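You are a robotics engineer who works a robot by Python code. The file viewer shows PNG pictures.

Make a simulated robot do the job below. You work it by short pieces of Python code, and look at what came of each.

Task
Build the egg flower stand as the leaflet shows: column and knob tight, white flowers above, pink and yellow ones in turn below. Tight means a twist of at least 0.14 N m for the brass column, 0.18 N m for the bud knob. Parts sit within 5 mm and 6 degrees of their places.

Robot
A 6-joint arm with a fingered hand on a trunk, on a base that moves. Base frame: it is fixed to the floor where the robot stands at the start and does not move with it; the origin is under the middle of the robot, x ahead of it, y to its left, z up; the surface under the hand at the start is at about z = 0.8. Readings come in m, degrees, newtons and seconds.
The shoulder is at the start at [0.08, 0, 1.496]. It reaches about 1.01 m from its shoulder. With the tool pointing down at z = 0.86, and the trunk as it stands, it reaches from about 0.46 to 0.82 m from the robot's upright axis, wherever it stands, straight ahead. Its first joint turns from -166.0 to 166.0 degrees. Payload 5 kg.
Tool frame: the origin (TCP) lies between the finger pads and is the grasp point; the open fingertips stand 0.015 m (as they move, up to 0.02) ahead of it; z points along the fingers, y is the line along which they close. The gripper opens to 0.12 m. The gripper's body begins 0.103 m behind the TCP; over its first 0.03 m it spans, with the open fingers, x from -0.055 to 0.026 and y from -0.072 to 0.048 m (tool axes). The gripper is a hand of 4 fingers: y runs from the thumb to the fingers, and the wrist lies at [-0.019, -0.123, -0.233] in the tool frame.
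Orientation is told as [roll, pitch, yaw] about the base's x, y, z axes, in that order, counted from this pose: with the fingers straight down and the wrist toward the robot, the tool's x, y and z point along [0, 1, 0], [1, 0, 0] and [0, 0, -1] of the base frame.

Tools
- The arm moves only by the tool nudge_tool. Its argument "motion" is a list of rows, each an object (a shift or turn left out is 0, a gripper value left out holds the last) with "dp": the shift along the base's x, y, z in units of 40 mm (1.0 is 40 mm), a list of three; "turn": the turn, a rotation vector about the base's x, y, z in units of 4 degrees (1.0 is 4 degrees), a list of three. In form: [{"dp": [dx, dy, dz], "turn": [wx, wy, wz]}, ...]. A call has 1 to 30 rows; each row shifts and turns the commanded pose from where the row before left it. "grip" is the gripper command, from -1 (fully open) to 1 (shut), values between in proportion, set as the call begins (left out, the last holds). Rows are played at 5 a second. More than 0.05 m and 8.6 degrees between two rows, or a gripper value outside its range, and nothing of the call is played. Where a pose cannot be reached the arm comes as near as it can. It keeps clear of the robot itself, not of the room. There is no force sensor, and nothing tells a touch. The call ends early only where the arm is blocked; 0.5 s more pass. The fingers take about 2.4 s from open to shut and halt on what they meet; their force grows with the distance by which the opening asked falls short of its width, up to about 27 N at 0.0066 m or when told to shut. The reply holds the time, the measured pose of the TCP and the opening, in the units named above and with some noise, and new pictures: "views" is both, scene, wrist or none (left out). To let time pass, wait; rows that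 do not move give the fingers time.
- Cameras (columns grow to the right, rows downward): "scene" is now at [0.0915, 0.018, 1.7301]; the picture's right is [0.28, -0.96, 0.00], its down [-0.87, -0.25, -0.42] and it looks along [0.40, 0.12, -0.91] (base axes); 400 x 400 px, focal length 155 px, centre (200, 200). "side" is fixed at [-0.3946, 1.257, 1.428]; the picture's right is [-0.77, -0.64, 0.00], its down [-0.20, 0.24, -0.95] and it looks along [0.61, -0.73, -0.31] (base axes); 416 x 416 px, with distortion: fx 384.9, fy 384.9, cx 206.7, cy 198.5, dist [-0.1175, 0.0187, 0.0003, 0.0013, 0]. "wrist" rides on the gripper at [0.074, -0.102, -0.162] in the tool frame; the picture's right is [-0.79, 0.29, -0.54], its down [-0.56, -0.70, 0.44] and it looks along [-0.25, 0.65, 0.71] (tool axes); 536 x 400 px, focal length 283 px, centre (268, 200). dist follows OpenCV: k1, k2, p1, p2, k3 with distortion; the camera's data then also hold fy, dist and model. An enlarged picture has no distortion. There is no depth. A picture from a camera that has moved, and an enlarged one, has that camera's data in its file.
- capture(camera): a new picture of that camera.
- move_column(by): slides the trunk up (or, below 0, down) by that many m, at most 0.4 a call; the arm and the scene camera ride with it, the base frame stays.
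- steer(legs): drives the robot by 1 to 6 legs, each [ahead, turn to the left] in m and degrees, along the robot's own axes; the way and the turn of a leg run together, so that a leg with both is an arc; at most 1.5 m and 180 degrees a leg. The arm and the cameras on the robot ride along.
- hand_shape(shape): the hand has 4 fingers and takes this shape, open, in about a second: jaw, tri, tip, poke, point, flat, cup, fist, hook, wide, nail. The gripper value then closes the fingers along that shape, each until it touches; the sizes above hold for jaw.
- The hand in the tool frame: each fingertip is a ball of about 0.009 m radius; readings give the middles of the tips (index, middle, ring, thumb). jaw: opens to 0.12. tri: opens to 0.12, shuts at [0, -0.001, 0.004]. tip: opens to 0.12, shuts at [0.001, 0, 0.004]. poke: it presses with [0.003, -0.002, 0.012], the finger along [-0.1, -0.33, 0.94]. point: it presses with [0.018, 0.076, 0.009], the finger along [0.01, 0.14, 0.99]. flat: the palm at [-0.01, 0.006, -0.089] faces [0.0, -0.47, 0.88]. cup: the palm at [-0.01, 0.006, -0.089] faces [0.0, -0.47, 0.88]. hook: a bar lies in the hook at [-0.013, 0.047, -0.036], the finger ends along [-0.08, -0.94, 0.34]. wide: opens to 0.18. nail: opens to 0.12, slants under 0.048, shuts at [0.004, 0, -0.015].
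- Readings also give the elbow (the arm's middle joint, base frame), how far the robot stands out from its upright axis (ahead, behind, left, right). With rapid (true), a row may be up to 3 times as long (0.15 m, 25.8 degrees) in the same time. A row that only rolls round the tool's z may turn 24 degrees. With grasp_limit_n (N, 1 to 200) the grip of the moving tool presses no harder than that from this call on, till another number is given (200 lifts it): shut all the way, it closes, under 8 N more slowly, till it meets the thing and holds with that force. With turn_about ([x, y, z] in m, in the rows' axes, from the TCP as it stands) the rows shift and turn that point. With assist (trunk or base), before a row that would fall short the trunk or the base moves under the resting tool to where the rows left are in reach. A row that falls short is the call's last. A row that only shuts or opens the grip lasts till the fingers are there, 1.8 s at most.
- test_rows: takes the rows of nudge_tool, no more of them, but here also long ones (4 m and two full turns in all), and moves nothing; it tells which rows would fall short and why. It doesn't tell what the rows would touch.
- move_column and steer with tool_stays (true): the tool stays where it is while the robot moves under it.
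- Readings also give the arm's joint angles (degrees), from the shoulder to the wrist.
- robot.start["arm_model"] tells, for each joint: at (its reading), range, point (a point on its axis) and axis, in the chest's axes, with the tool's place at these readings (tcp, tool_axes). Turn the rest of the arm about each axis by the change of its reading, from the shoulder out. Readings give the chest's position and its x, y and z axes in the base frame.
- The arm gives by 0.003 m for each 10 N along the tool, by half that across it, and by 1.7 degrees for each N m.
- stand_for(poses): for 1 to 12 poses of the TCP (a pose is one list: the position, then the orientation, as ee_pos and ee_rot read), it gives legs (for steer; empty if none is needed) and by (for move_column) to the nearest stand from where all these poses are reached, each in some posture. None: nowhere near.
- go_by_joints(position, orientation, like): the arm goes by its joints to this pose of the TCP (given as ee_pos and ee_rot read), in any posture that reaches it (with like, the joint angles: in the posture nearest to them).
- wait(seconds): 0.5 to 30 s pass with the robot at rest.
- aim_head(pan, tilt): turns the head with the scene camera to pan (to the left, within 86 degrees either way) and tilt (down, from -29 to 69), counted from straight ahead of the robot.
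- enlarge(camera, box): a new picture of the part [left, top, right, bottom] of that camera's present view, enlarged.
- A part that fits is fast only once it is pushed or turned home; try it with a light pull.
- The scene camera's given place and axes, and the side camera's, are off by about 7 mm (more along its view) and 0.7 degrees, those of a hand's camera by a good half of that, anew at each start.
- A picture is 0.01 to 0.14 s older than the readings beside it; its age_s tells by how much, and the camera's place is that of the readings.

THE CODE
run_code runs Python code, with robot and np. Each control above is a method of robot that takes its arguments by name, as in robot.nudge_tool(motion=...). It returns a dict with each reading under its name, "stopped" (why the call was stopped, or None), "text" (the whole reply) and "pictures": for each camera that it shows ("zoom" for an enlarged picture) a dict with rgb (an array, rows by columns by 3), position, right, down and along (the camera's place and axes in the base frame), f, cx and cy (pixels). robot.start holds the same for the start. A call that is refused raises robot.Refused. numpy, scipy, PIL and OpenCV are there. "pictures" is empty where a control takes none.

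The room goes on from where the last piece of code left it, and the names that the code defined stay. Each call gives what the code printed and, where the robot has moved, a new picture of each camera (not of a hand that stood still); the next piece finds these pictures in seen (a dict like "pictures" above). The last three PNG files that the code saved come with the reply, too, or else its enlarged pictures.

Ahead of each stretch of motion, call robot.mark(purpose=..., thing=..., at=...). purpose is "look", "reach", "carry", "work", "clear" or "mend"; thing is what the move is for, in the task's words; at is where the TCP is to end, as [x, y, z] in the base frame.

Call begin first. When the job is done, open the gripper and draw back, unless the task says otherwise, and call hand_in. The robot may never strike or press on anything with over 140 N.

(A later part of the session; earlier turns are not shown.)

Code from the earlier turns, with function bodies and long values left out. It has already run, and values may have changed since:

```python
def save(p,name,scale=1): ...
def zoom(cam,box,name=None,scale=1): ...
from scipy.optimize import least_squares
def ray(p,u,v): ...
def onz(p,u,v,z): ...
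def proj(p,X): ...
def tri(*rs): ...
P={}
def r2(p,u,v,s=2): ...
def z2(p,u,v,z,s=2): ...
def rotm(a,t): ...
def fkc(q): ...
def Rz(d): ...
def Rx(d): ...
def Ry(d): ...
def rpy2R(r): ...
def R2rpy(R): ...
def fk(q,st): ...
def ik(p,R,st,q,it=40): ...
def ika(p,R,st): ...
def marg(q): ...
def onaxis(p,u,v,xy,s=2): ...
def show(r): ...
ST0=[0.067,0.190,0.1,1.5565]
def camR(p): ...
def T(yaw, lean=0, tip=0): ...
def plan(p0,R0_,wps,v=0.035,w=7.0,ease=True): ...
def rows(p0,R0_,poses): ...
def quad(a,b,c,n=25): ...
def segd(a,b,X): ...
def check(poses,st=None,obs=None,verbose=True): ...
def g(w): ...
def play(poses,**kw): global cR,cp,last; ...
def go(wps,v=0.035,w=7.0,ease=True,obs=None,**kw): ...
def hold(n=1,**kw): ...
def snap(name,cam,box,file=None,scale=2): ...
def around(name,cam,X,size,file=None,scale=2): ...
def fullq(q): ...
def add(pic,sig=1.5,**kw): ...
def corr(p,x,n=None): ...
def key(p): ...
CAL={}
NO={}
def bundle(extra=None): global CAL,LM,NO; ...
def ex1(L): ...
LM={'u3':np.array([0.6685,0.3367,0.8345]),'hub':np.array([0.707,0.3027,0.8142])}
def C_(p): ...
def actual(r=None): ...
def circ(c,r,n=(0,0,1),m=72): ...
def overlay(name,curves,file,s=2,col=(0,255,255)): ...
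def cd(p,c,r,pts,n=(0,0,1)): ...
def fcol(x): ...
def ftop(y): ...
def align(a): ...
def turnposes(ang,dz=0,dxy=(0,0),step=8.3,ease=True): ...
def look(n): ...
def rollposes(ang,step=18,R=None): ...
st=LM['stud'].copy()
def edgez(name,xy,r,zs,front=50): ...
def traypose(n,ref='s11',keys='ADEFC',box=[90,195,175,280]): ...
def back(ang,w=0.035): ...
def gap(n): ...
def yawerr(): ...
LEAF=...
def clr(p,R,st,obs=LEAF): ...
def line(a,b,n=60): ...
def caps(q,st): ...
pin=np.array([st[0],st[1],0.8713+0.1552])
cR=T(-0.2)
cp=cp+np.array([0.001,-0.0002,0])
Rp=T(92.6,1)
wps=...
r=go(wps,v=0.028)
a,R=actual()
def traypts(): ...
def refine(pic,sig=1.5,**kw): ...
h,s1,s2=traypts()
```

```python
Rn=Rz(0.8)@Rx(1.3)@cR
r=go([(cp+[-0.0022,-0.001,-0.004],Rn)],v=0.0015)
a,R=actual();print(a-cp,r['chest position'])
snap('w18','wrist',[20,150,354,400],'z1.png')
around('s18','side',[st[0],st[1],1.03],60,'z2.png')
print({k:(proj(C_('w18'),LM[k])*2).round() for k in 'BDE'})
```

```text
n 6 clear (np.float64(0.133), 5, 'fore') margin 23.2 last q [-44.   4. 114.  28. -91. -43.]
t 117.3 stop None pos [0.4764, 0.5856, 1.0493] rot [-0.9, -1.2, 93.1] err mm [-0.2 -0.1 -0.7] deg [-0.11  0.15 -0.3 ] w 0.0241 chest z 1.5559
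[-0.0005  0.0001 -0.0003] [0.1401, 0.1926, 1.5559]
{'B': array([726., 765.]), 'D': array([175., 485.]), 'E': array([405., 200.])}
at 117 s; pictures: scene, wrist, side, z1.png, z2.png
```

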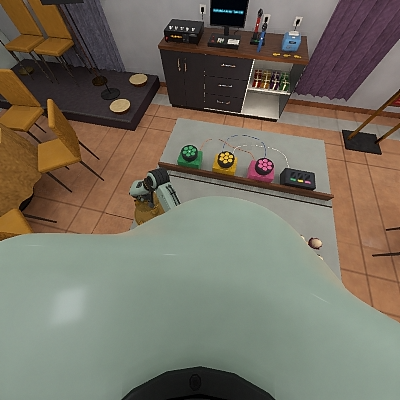

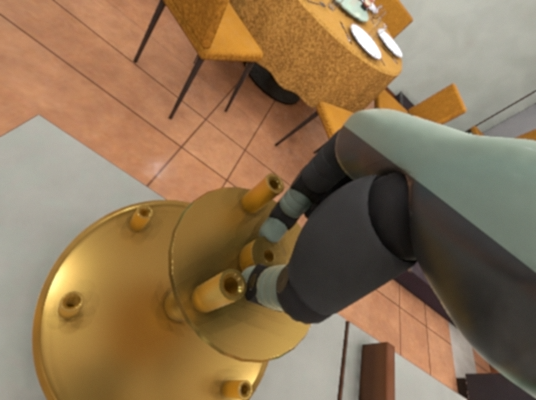

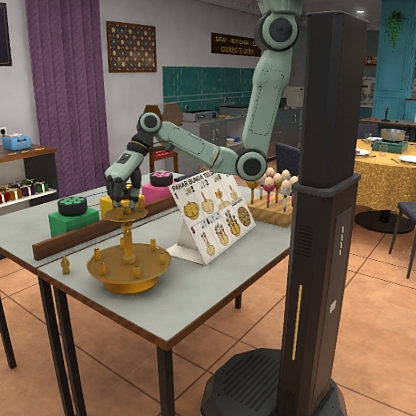

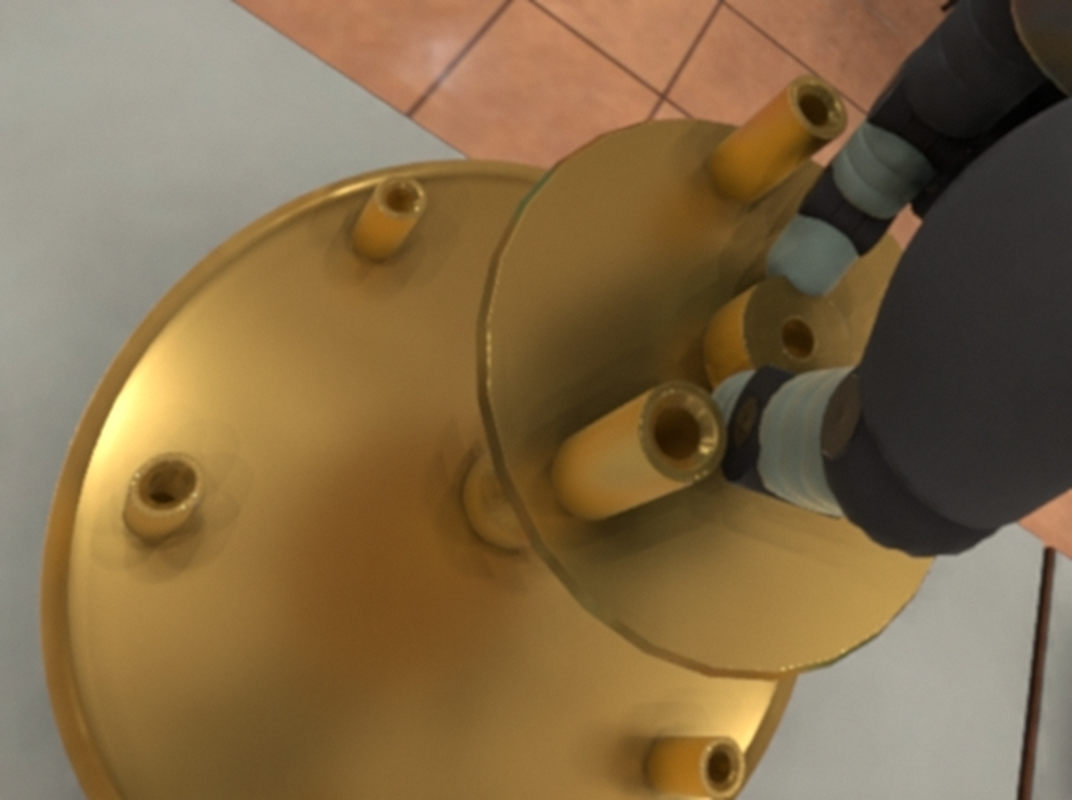

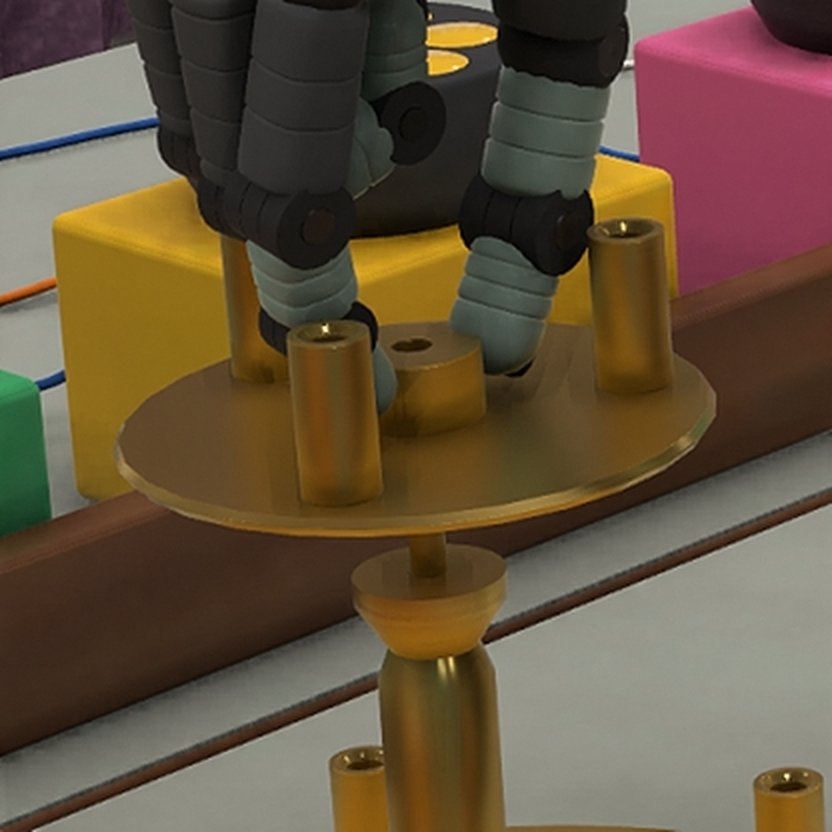

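```python
refine('w18',D=(167,484),E=(402,197),B=(721,767))
h=tri(r2(C_('w18'),798,338),r2(C_('s18'),411,345));s1=tri(r2(C_('w18'),682,432),r2(C_('s18'),625,229));s2=tri(r2(C_('w18'),817,107),r2(C_('s18'),328,334))
print(h,s1,s2);h,s1,s2=h[0],s1[0],s2[0]
print('hole-pin',h-pin,[np.degrees(np.arctan2(*(v-h)[[1,0]])).round(1) for v in (s1,s2)],s1[2]-h[2],s2[2]-h[2])
print(proj(C_('s18'),[pin,pin-[0,0,0.0303]])*2)
```

```text
refine [ 0.0007  0.0005  0.001   0.0182  0.0449 -0.1101] [ 0.6  0.1 -0.8  0.6  0.3 -0.5]
(array([0.4792, 0.5859, 1.0497]), [0.0001, 0.0001]) (array([0.4568, 0.5425, 1.0701]), [0.0001, 0.0001]) (array([0.4532, 0.6272, 1.0691]), [0.0001, 0.0001])
hole-pin [0.0004 0.0007 0.0232] [np.float64(-117.3), np.float64(122.2)] 0.02041242496026774 0.01945119350196456
[[422.071  443.7017]
 [430.9701 571.6409]]
at 117 s; pictures: none, as the robot has not moved
```

```python
r=go([(cp+[-0.0004,-0.0005,-0.001],Rx(0.4)@cR),(cp+[-0.0004,-0.0005,-0.011],Rx(0.4)@cR)],v=0.003)
a,R=actual();print(a-cp,r['fingertips'])
around('s19','side',[st[0],st[1],1.03],60,'z2.png')
```

```text
n 6 clear (np.float64(0.129), 5, 'fore') margin 24.9 last q [-43.   4. 113.  28. -89. -44.]
t 118.7 stop None pos [0.4758, 0.5863, 1.0399] rot [-1.3, -1.5, 93.2] err mm [-0.4  1.1  0.9] deg [-0.19 -0.23 -0.21] w 0.0241 chest z 1.5559
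[-0.0008  0.0015  0.0012] [[0.0012, 0.0193, 0.0043], [-0.0112, -0.0028, -0.0694], [-0.033, -0.0055, -0.0764], [0.0008, -0.0222, 0.0031]]
at 119 s; pictures: scene, wrist, side, z2.png
```

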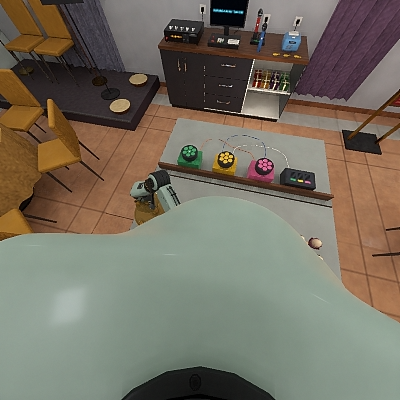

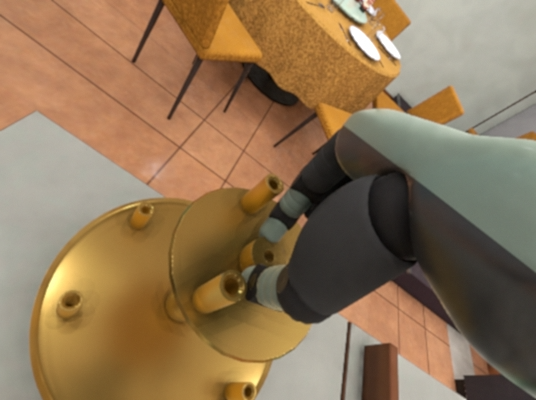

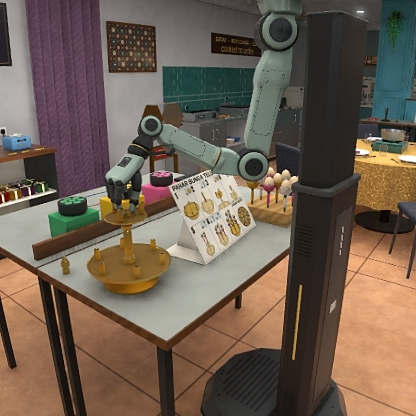

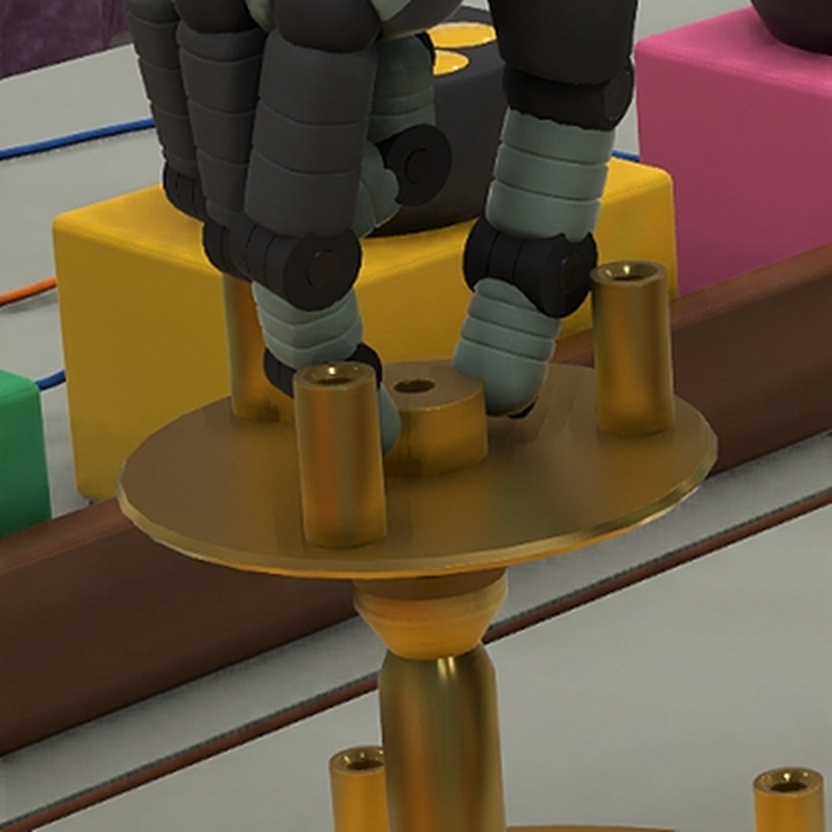

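```python
r=go([(cp+[0.0002,0.0005,-0.0243],cR)],v=0.005)
a,R=actual();print(a-cp,r['fingertips'])
around('s20','side',[st[0],st[1],1.01],60,'z2.png')
hubtop=np.r_[st[:2],0.9962+0.020]
U={k:hubtop+[0.05*np.cos(np.radians(t)),0.05*np.sin(np.radians(t)),0.02] for k,t in [('U0',2.4),('U1',122.4),('U2',-117.6)]}
overlay('s20',[circ(v,0.008) for v in U.values()]+[circ(hubtop,0.015),circ(pin,0.004)],'z2.png')
```

```text
n 7 clear (np.float64(0.116), 6, 'fore') margin 26.7 last q [-43.   3. 110.  28. -85. -46.]
t 120.2 stop None pos [0.4757, 0.5868, 1.0165] rot [-1.3, -1.6, 93.2] err mm [-0.7  1.1  1.8] deg [-0.09 -0.22 -0.21] w 0.0234 chest z 1.5559
[-0.0013  0.0007  0.0015] [[0.0012, 0.0193, 0.0043], [-0.0112, -0.0028, -0.0694], [-0.033, -0.0055, -0.0764], [0.0008, -0.0222, 0.0031]]
at 120 s; pictures: scene, wrist, side, z2.png
```

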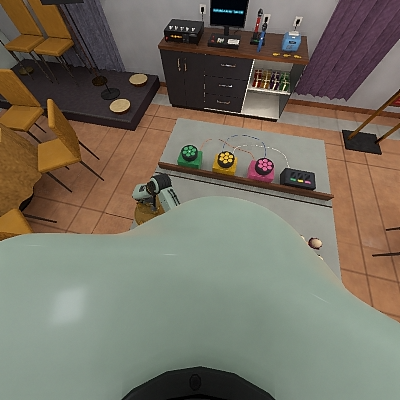

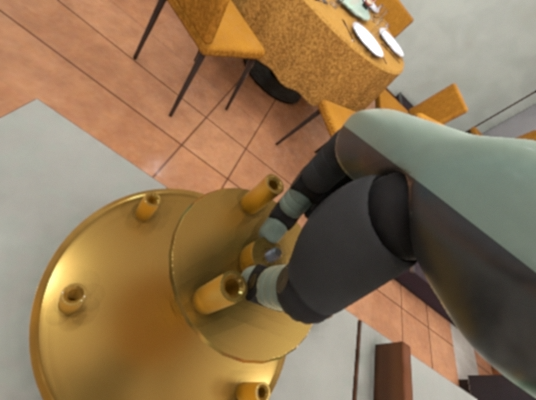

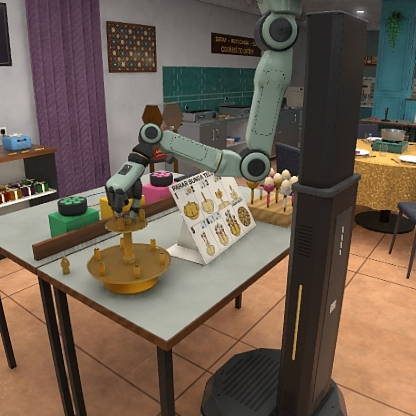

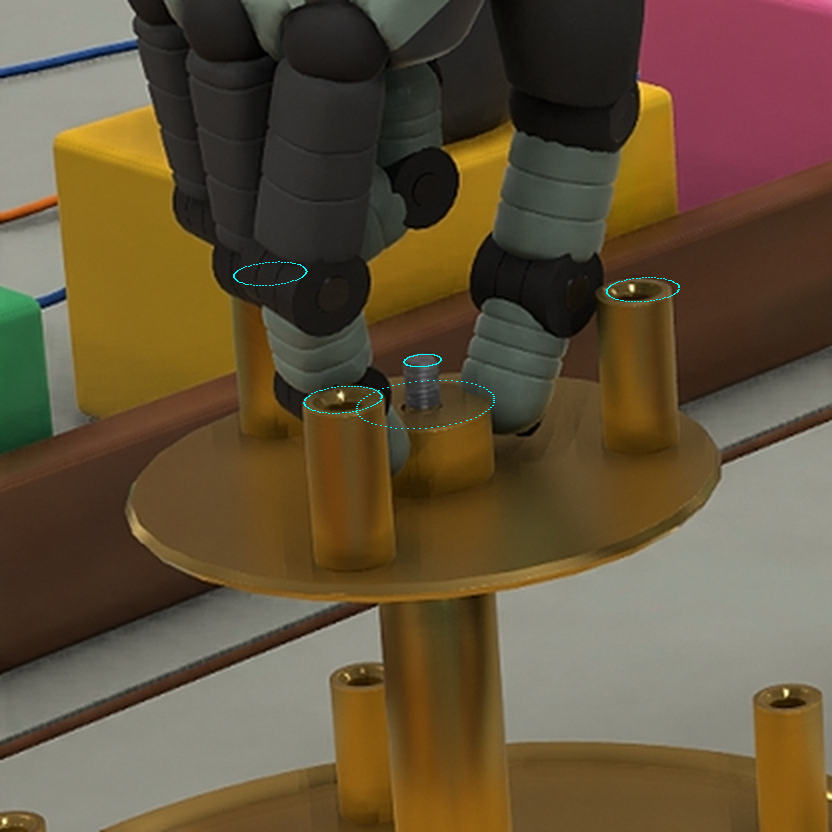

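```python
robot.mark(purpose='clear',thing='small upper tray',at=[0.49,0.595,1.08])
r=hold(1,grip=g(0.044))
r=go([(cp+[0,0,0.035],cR),(cp+[0.012,0.008,0.068],T(85))],v=0.025)
around('w21','wrist',hubtop,200,'z1.png')
around('s21','side',[st[0],st[1],1.01],60,'z2.png')
def cyl(c,r,z0,z1,m=16):
    return np.vstack([circ([c[0],c[1],z],r,m=m) for z in np.linspace(z0,z1,max(2,int((z1-z0)/0.01)+1))])
STAND=np.vstack([cyl(st,0.135,0.86,0.876,60),cyl(st,0.017,0.87,1.027),cyl(st,0.066,0.996,1.0,40)]+[cyl(LM[k],0.008,0.87,0.907,8) for k in 'ABCDEF']+[cyl(v,0.008,1.0,1.036,8) for v in U.values()])
ALL=np.vstack([LEAF,STAND])
kn=LM['knob']
for yaw in range(10,111,10):
    for z in (1.556,1.52,1.49,1.46):
        c=[clr(np.array([kn[0],kn[1],zz]),T(yaw),ST0[:3]+[z],ALL) for zz in (0.843,0.87,0.9,0.95)]
        if c[0]: print(yaw,z,[x[:2] for x in c],c[0][2]);break
```

```text
t 121.9 stop None pos [0.4761, 0.5865, 1.0151] rot [-1.3, -1.7, 93.1] err mm [-0.3  0.8  0.4] deg [ 0.01 -0.22 -0.31] w 0.0446 chest z 1.5559
n 5 clear (np.float64(0.122), 0, 'fore') margin 21.2 last q [-45.   7. 117.  23. -94. -32.]
t 123.3 stop None pos [0.4884, 0.5944, 1.0835] rot [-0.1, 0.1, 84.9] err mm [0.  0.7 0.8] deg [-0.11 -0.09 -0.1 ] w 0.0446 chest z 1.5559
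10 1.52 [(0.012, 'fore'), (0.032, 'fore'), (0.055, 'fore'), (0.085, 'fore')] [-53.  35.  39. -33. -50.  59.]
20 1.556 [(0.016, 'fore'), (0.035, 'fore'), (0.058, 'hand'), (0.089, 'hand')] [-51.  38.  27. -32. -36.  53.]
30 1.556 [(0.013, 'wrist'), (0.032, 'wrist'), (0.058, 'wrist'), (0.09, 'hand')] [-49.  35.  31. -21. -33.  33.]
40 1.556 [(0.019, 'wrist'), (0.038, 'wrist'), (0.063, 'cam'), (0.094, 'hand')] [-47.  35.  32.  -8. -31.  13.]
50 1.556 [(0.022, 'cam'), (0.034, 'cam'), (0.054, 'cam'), (0.083, 'cam')] [-45.  36.  30.   6. -29. -10.]
60 1.52 [(0.014, 'cam'), (0.028, 'cam'), (0.042, 'cam'), (0.065, 'fore')] [-43.  33.  42.  16. -41. -26.]
70 1.52 [(0.015, 'cam'), (0.023, 'cam'), (0.036, 'cam'), (0.063, 'fore')] [-41.  36.  37.  26. -42. -44.]
80 1.52 [(0.024, 'cam'), (0.029, 'cam'), (0.041, 'cam'), (0.067, 'fore')] [-39.  42.  25.  35. -43. -61.]
90 1.49 [(0.039, 'cam'), (0.044, 'cam'), (0.047, 'fore'), (0.052, 'fore')] [-38.  43.  29.  36. -53. -69.]
100 1.46 [(0.052, 'fore'), (0.04, 'fore'), (0.037, 'fore'), (0.04, 'fore')] [-37.  46.  28.  38. -61. -78.]
at 123 s; pictures: scene, wrist, side, z1.png, z2.png
```

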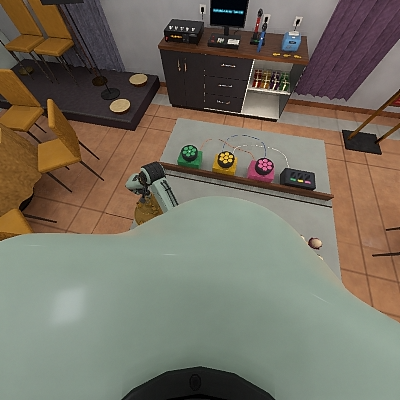

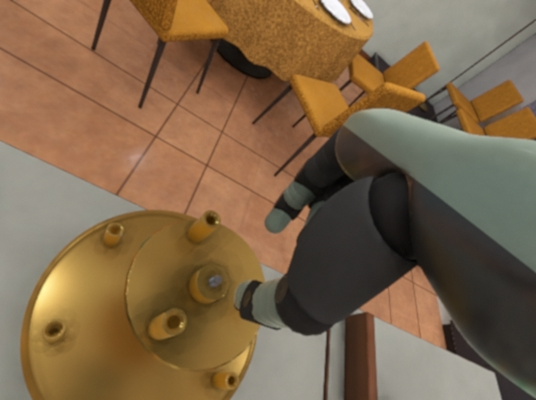

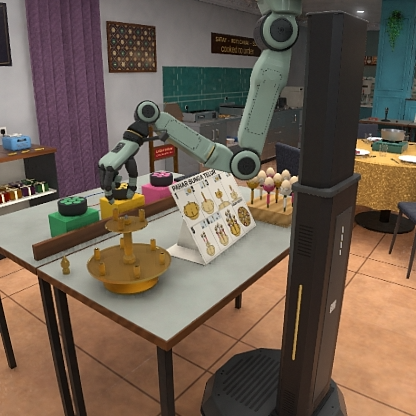

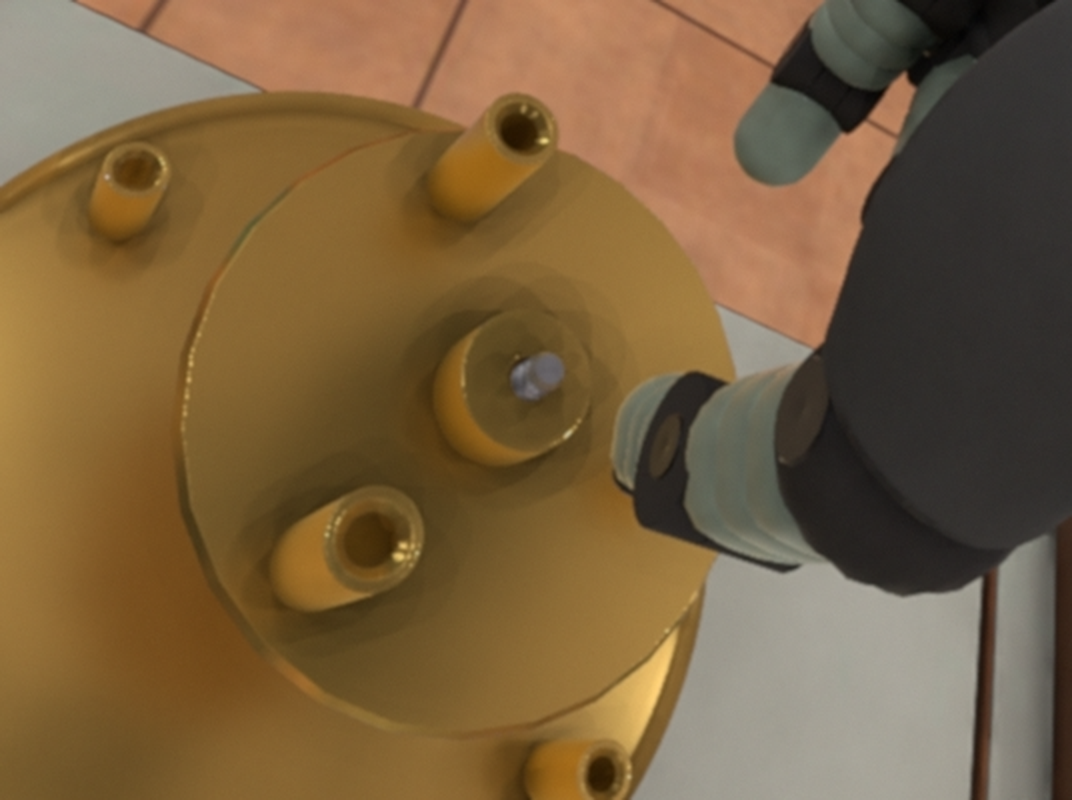

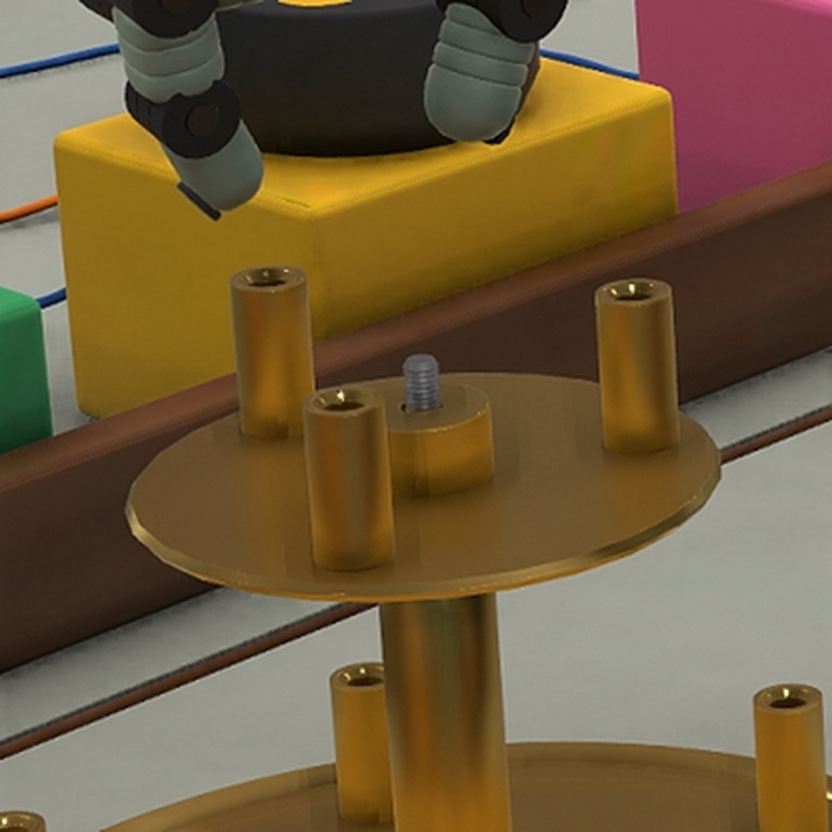

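```python
refine('w21',E=(135,167),B=(606,772))
print(tri(r2(C_('w21'),546,371),r2(C_('s21'),420,360)),tri(r2(C_('w21'),521,124),r2(C_('s21'),343,399)),tri(r2(C_('w21'),374,538),r2(C_('s21'),634,291)),z2(C_('s21'),268,276,1.0358))
robot.mark(purpose='reach',thing='bud knob',at=[kn[0],kn[1],0.843])
r=robot.hand_shape(shape='tri');last=r
wps=[(np.array([0.60,0.65,1.075]),T(65)),(np.array([0.678,0.692,1.0]),T(48)),(np.array([kn[0],kn[1],0.895]),T(45))]
r=go(wps,v=0.03,obs=ALL,grip=g(0.055))
a,R=actual();print(a-cp,r['fingertips'])
snap('w22','wrist',[0,130,361,400],'z1.png')
around('s22','side',[kn[0],kn[1],0.86],70,'z2.png')
overlay('w22',[circ(LM[k],0.008) for k in 'ABCDEF']+[kn,circ([kn[0],kn[1],0.8015],0.0127),circ([kn[0],kn[1],0.8385],0.0155)],'z1.png')
```

```text
refine [ 0.0003  0.0006  0.0015 -0.0037  0.0694 -0.0001] [ 0.8  0.8 -0.7 -0.6]
(array([0.4793, 0.5848, 1.0262]), [0.0005, 0.0005]) (array([0.452 , 0.627 , 1.0362]), [0.0002, 0.0002]) (array([0.457 , 0.5421, 1.0359]), [0.0001, 0.0001]) [0.5289 0.5877 1.0358]
n 14 clear (np.float64(0.035), 0, 'fing') margin 22.3 last q [-46.  29.  51.  -1. -44.   1.]
t 127.6 stop None pos [0.6841, 0.6952, 0.8956] rot [-0.2, -0.1, 45.1] err mm [-0.2 -0.3  0.6] deg [-0.07 -0.21  0.1 ] w 0.0551 chest z 1.5559
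[-0.0009  0.0006  0.0009] [[0.011, 0.0358, 0.0036], [-0.0108, 0.0366, 0.0029], [-0.0329, -0.0078, -0.065], [0.0003, -0.0384, 0.0025]]
at 128 s; pictures: scene, wrist, side, z2.png, z1.png
```

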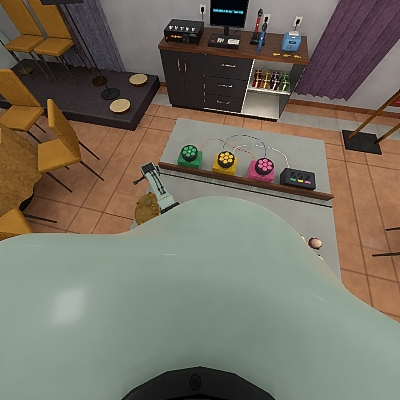

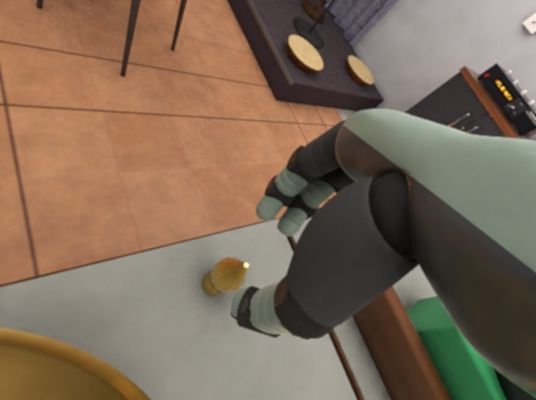

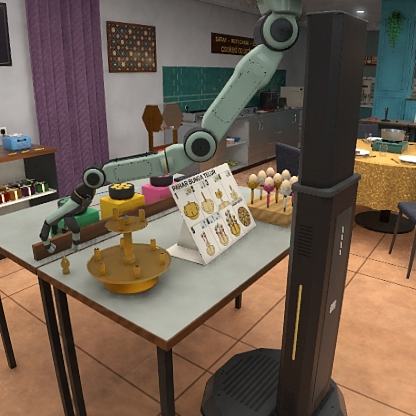

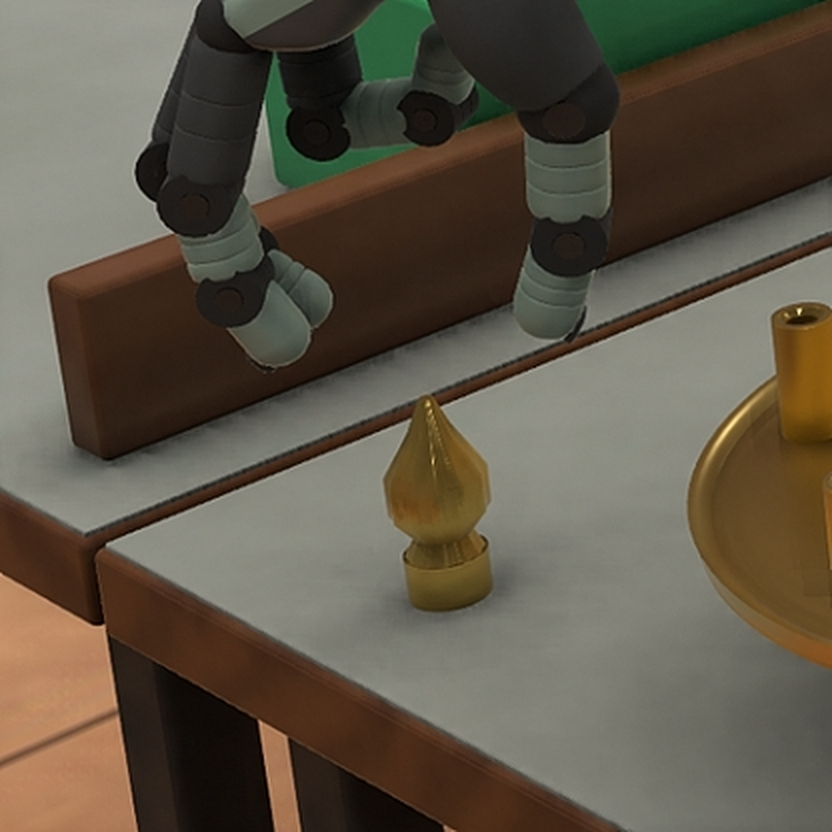

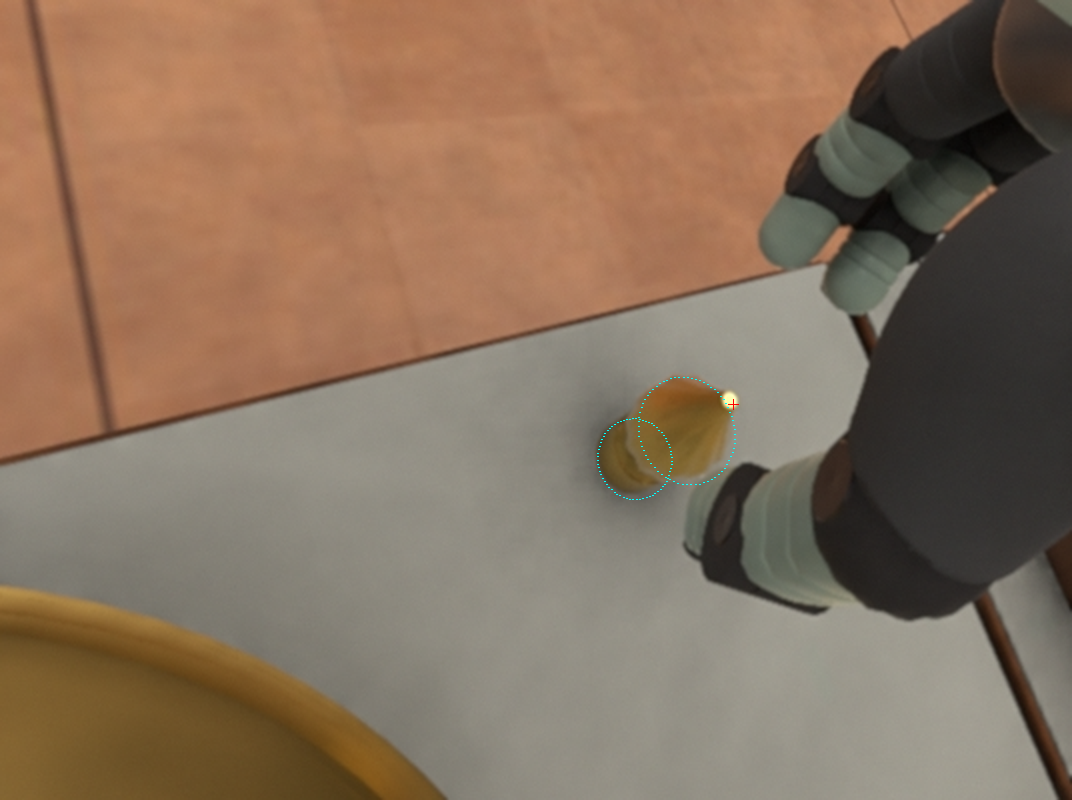

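```python
k2=tri(r2(C_('w22'),731,400),r2(C_('s22'),426,397));print(k2, onaxis(C_('s22'),437,497,kn[:2]),onaxis(C_('s22'),435,478,kn[:2]))
pk=np.array([(k2[0][0]+kn[0])/2+0.0004,(k2[0][1]+kn[1])/2,0.8415])
r=go([(pk,T(45))],v=0.018,obs=ALL,grip=g(0.045))
around('w23','wrist',[kn[0],kn[1],0.835],110,'z3.png')
r=hold(1,grip=1,grasp_limit_n=15)
a,R=actual();print(a-cp,r['fingertips'])
around('w24','wrist',[kn[0],kn[1],0.835],110,'z1.png')
around('s24','side',[kn[0],kn[1],0.86],70,'z2.png')
```

```text
(array([0.683 , 0.6965, 0.8662]), [0.0003, 0.0003]) (np.float64(0.8328), np.float64(0.2951), -0.0007) (np.float64(0.839), np.float64(0.2947), -0.0005)
n 5 clear (np.float64(0.025), 4, 'wrist') margin 28.8 last q [-46.  35.  31.  -1. -29.   2.]
t 128.9 stop None pos [0.6832, 0.6964, 0.8421] rot [-0.2, -0.1, 45.1] err mm [-0.8  0.4  0.6] deg [-0.07 -0.21  0.1 ] w 0.0458 chest z 1.5559
t 130.7 stop None pos [0.6832, 0.6965, 0.8425] rot [-0.2, -0.1, 45.1] err mm [-0.8  0.5  1. ] deg [-0.07 -0.21  0.1 ] w 0.0209 chest z 1.5559
[-0.0008  0.0004  0.0009] [[0.0112, 0.0149, 0.0048], [-0.0101, 0.0167, 0.005], [-0.0329, -0.0078, -0.065], [-0.0006, -0.025, 0.0031]]
at 131 s; pictures: scene, wrist, side, z3.png, z1.png, z2.png
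```

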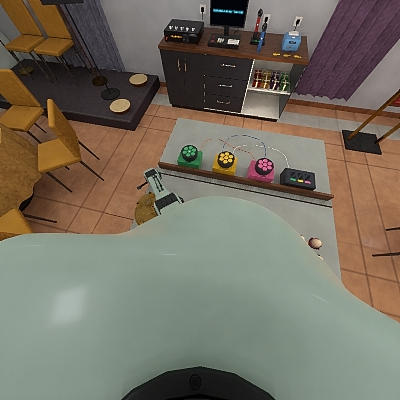

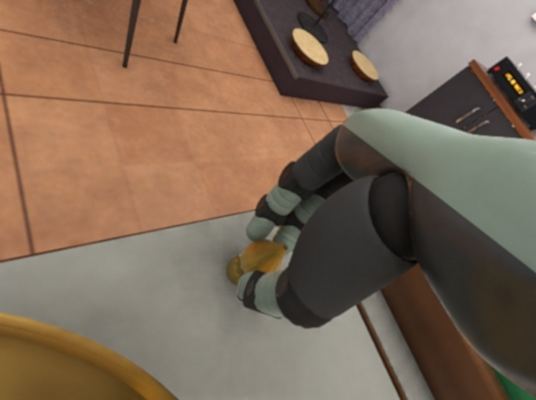

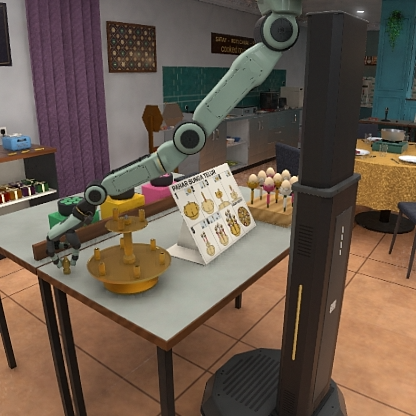

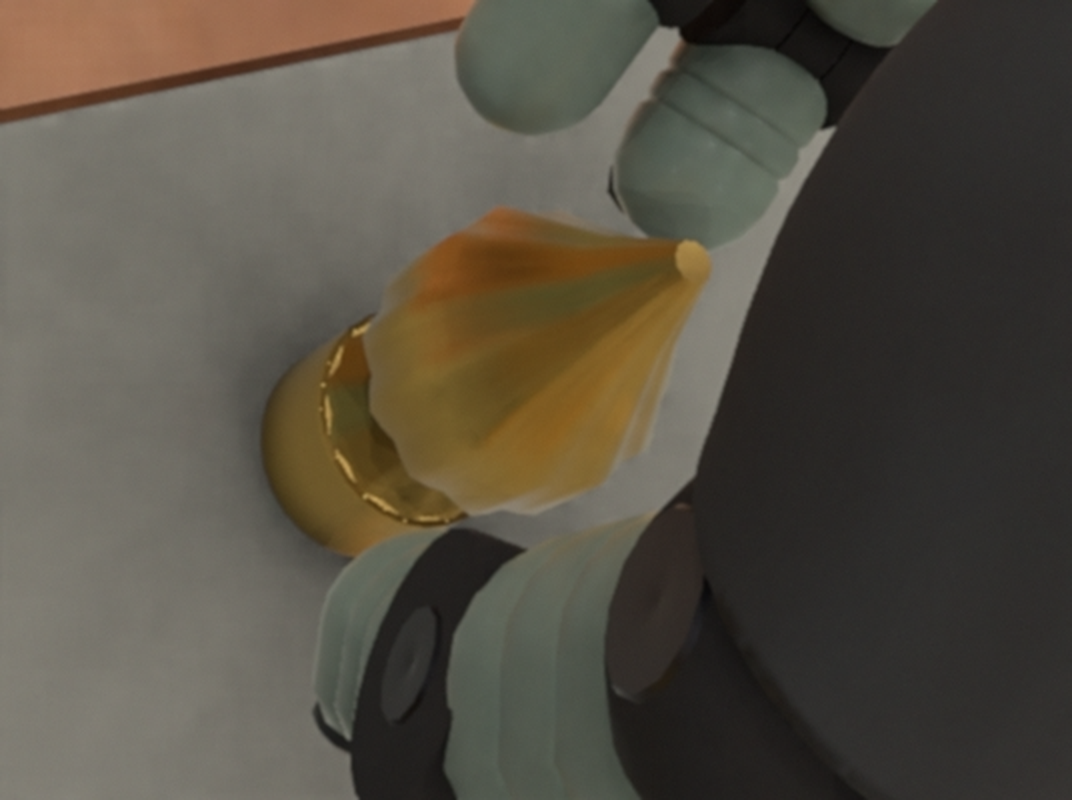

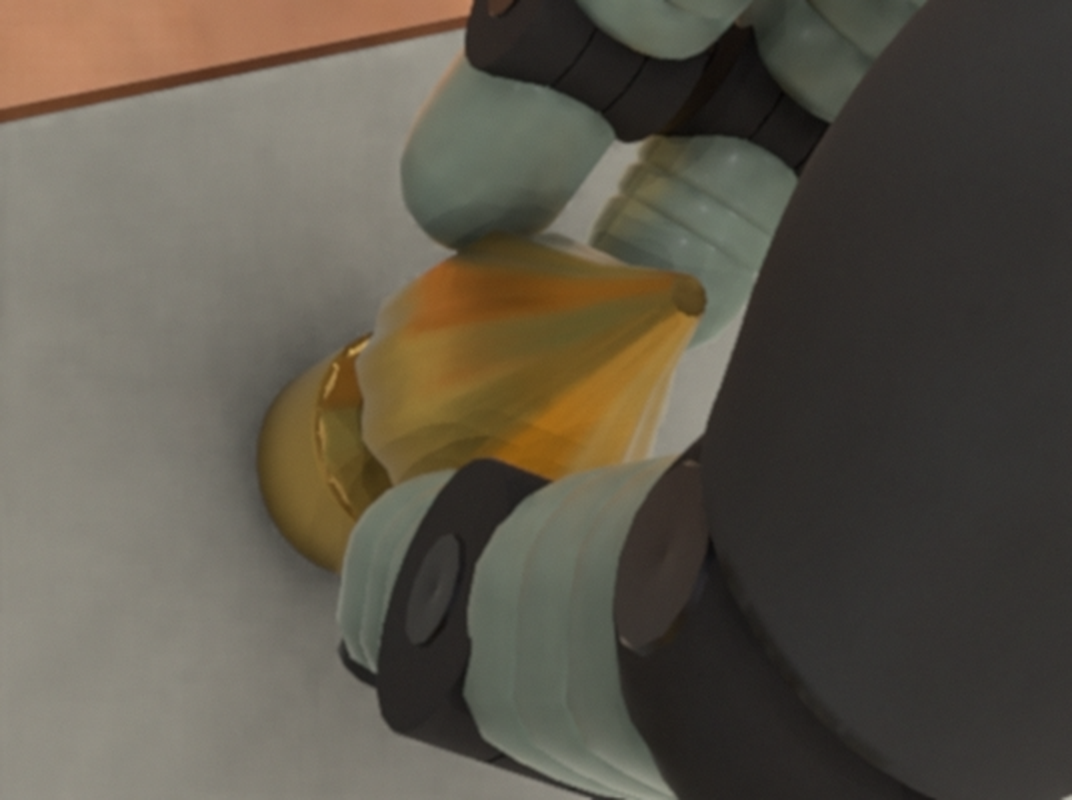

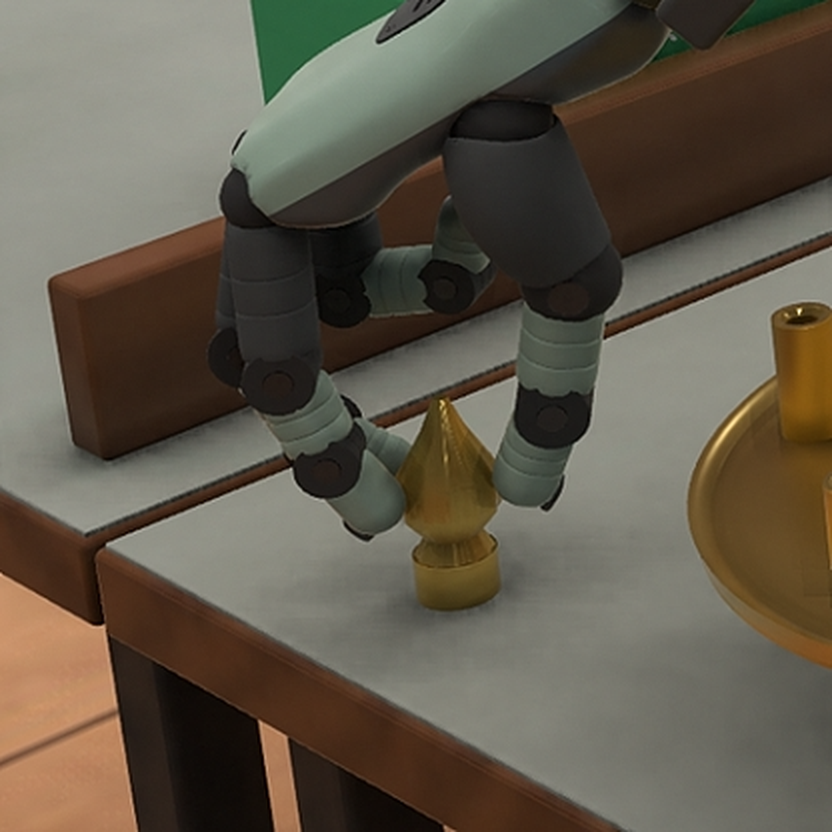

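```python
def handcaps(p,R,w=0.05):
    o=w/2+0.009-0.025
    h=lambda *x:p+R@np.array(x);c={}
    for n,x0,xb in (('i',0.011,0.018),('m',-0.011,-0.007)):
        c[n+'1']=(h(x0,0.023+o,0.004),h(x0,0.038+o*.75,-0.011),0.0105);c[n+'2']=(h(x0,0.038+o*.75,-0.011),h(x0,0.05+o*.5,-0.036),0.0115);c[n+'3']=(h(x0,0.05+o*.5,-0.036),h(xb,0.056,-0.098),0.012)
    c['t1']=(h(0,-0.025-o,0.003),h(0,-0.033-o*.8,-0.02),0.0115);c['t2']=(h(0,-0.033-o*.8,-0.02),h(0,-0.041-o*.5,-0.058),0.013);c['t3']=(h(0,-0.041-o*.5,-0.058),h(0.003,-0.025,-0.115),0.019)
    c['r1']=(h(-0.033,0.03,-0.045),h(-0.033,-0.003,-0.047),0.0115);c['r2']=(h(-0.033,0.03,-0.045),h(-0.033,0.05,-0.098),0.012)
    for j,x0 in enumerate((-0.04,-0.015,0.01)): c['p%d'%j]=(h(x0,0.045,-0.105),h(x0*0.6-0.008,-0.055,-0.155),0.02)
    return c
def allcaps(q,st,w=0.05):
    p,R,_,_=fk(q,st);c=caps(q,st);del c['fing'];h=lambda *x:p+R@np.array(x)
    c['hand']=(c['hand'][0],h(-0.018,-0.07,-0.165),0.045);c.update(handcaps(p,R,w));return c
def clr2(p,R,st,obs,w=0.055,jm=3):
    sol=[q for q in ika(p,R,st) if q[4]<0]
    if not sol or marg(sol[0])<jm or sol[0][2]<24: return None
    d={k:round(float(segd(a,b,obs)-r_),3) for k,(a,b,r_) in allcaps(sol[0],st,w).items()};k=min(d,key=d.get);return d[k],k,sol[0].round()
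def flower(xy,z0):
    # z0: level of the hole's mouth
    prof=[(0.0,0.004),(0.02,0.007),(0.04,0.007),(0.06,0.007),(0.075,0.009),(0.085,0.022),(0.097,0.028),(0.109,0.033),(0.118,0.025),(0.128,0.018),(0.137,0.011),(0.142,0.002)]
    return np.vstack([circ([xy[0],xy[1],z0+h_],r_,m=14) for h_,r_ in prof])
f0=np.array([0.5046,-0.1553]);ec=np.array([0.046,-0.999])*0.082;er=np.array([-0.999,-0.046])*0.082
GR={(i,j):f0+i*er+j*ec for i in range(3) for j in range(3)}
COL={(0,0):'Y',(0,1):'W',(0,2):'P',(1,0):'P',(1,1):'Y',(1,2):'W',(2,0):'W',(2,1):'P',(2,2):'Y'}
ZB=0.860;GH=0.124
WH=np.vstack([flower(v,1.036) for v in U.values()])
KN=cyl(st,0.016,1.02,1.08)
for bx in (0.0,0.067,0.14):
    stt=[bx,0.192,0.1,1.556];print('base',bx)
    for k in 'ABCDEF':
        obs_=np.vstack([WH,KN,cyl(st,0.066,0.996,1.0,40),LEAF[::3]]+[flower(LM[j],0.907) for j in 'ABCDEF' if j!=k])
        out=[]
        for ln in (-20,0,20,35):
            best=None
            for yaw in range(-80,181,10):
                c=[clr2(np.array([LM[k][0],LM[k][1],0.907+GH+dz]),T(yaw,ln),stt,obs_) for dz in (0,0.05)]
                if all(c):
                    m=min(c,key=lambda t:t[0])
                    if best is None or m[0]>best[1]: best=(yaw,m[0],m[1])
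            out.append((ln,best))
        print(k,out)
```

```text
base 0.0
A [(-20, (90, 0.01, 't3')), (0, (120, 0.007, 't3')), (20, (-10, 0.013, 'r1')), (35, (10, 0.018, 't1'))]
B [(-20, (60, 0.032, 'i1')), (0, (50, 0.007, 'cam')), (20, (140, -0.013, 'p0')), (35, (160, 0.001, 'r2'))]
C [(-20, (0, 0.032, 'i1')), (0, (10, 0.014, 't3')), (20, (90, -0.015, 'p1')), (35, (150, 0.006, 'r1'))]
D [(-20, (-40, 0.019, 'i3')), (0, (110, -0.011, 'p0')), (20, (140, 0.013, 'r1')), (35, (100, 0.025, 'r1'))]
E [(-20, (-40, 0.001, 'i3')), (0, (100, -0.009, 'p0')), (20, (120, 0.012, 'r1')), (35, (90, 0.024, 'r1'))]
F [(-20, (110, 0.009, 'hand')), (0, (130, 0.006, 't3')), (20, (30, 0.014, 't3')), (35, (10, 0.024, 'r1'))]
base 0.067
A [(-20, (110, 0.026, 't3')), (0, (130, 0.012, 't3')), (20, (-10, 0.013, 'r1')), (35, (-10, 0.022, 't1'))]
B [(-20, (60, 0.032, 'i1')), (0, (50, 0.007, 'cam')), (20, (140, -0.013, 'p0')), (35, (160, 0.001, 'r2'))]
C [(-20, (0, 0.032, 'i1')), (0, (10, 0.014, 't3')), (20, (90, -0.015, 'p1')), (35, (150, 0.006, 'r1'))]
D [(-20, (-30, 0.009, 'i3')), (0, (110, -0.011, 'p0')), (20, (130, 0.013, 'r1')), (35, (100, 0.025, 'r1'))]
E [(-20, (-30, -0.008, 'i3')), (0, (100, -0.009, 'p0')), (20, (120, 0.012, 'r1')), (35, (90, 0.024, 'r1'))]
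F [(-20, (120, 0.01, 'cam')), (0, (130, 0.006, 't3')), (20, (30, 0.014, 't3')), (35, (0, 0.024, 'r1'))]
base 0.14
A [(-20, (120, 0.032, 'i1')), (0, (130, 0.012, 't3')), (20, (-10, 0.013, 'r1')), (35, (0, 0.019, 't1'))]
B [(-20, (60, 0.032, 'i1')), (0, (50, 0.007, 'cam')), (20, (140, -0.013, 'p0')), (35, (150, -0.003, 'r2'))]
C [(-20, (0, 0.032, 'i1')), (0, (10, 0.014, 't3')), (20, (90, -0.015, 'p2')), (35, (150, 0.006, 'r1'))]
D [(-20, (-20, 0.0, 'i3')), (0, (120, -0.009, 'p0')), (20, (150, 0.014, 't3')), (35, (100, 0.025, 'r1'))]
E [(-20, (-20, -0.01, 'i3')), (0, (100, -0.009, 'p0')), (20, (120, 0.012, 'r1')), (35, (80, 0.024, 'r1'))]
F [(-20, (120, 0.01, 'cam')), (0, (130, 0.006, 't3')), (20, (30, 0.014, 't3')), (35, (10, 0.024, 'r1'))]
at 131 s; pictures: none, as the robot has not moved
```

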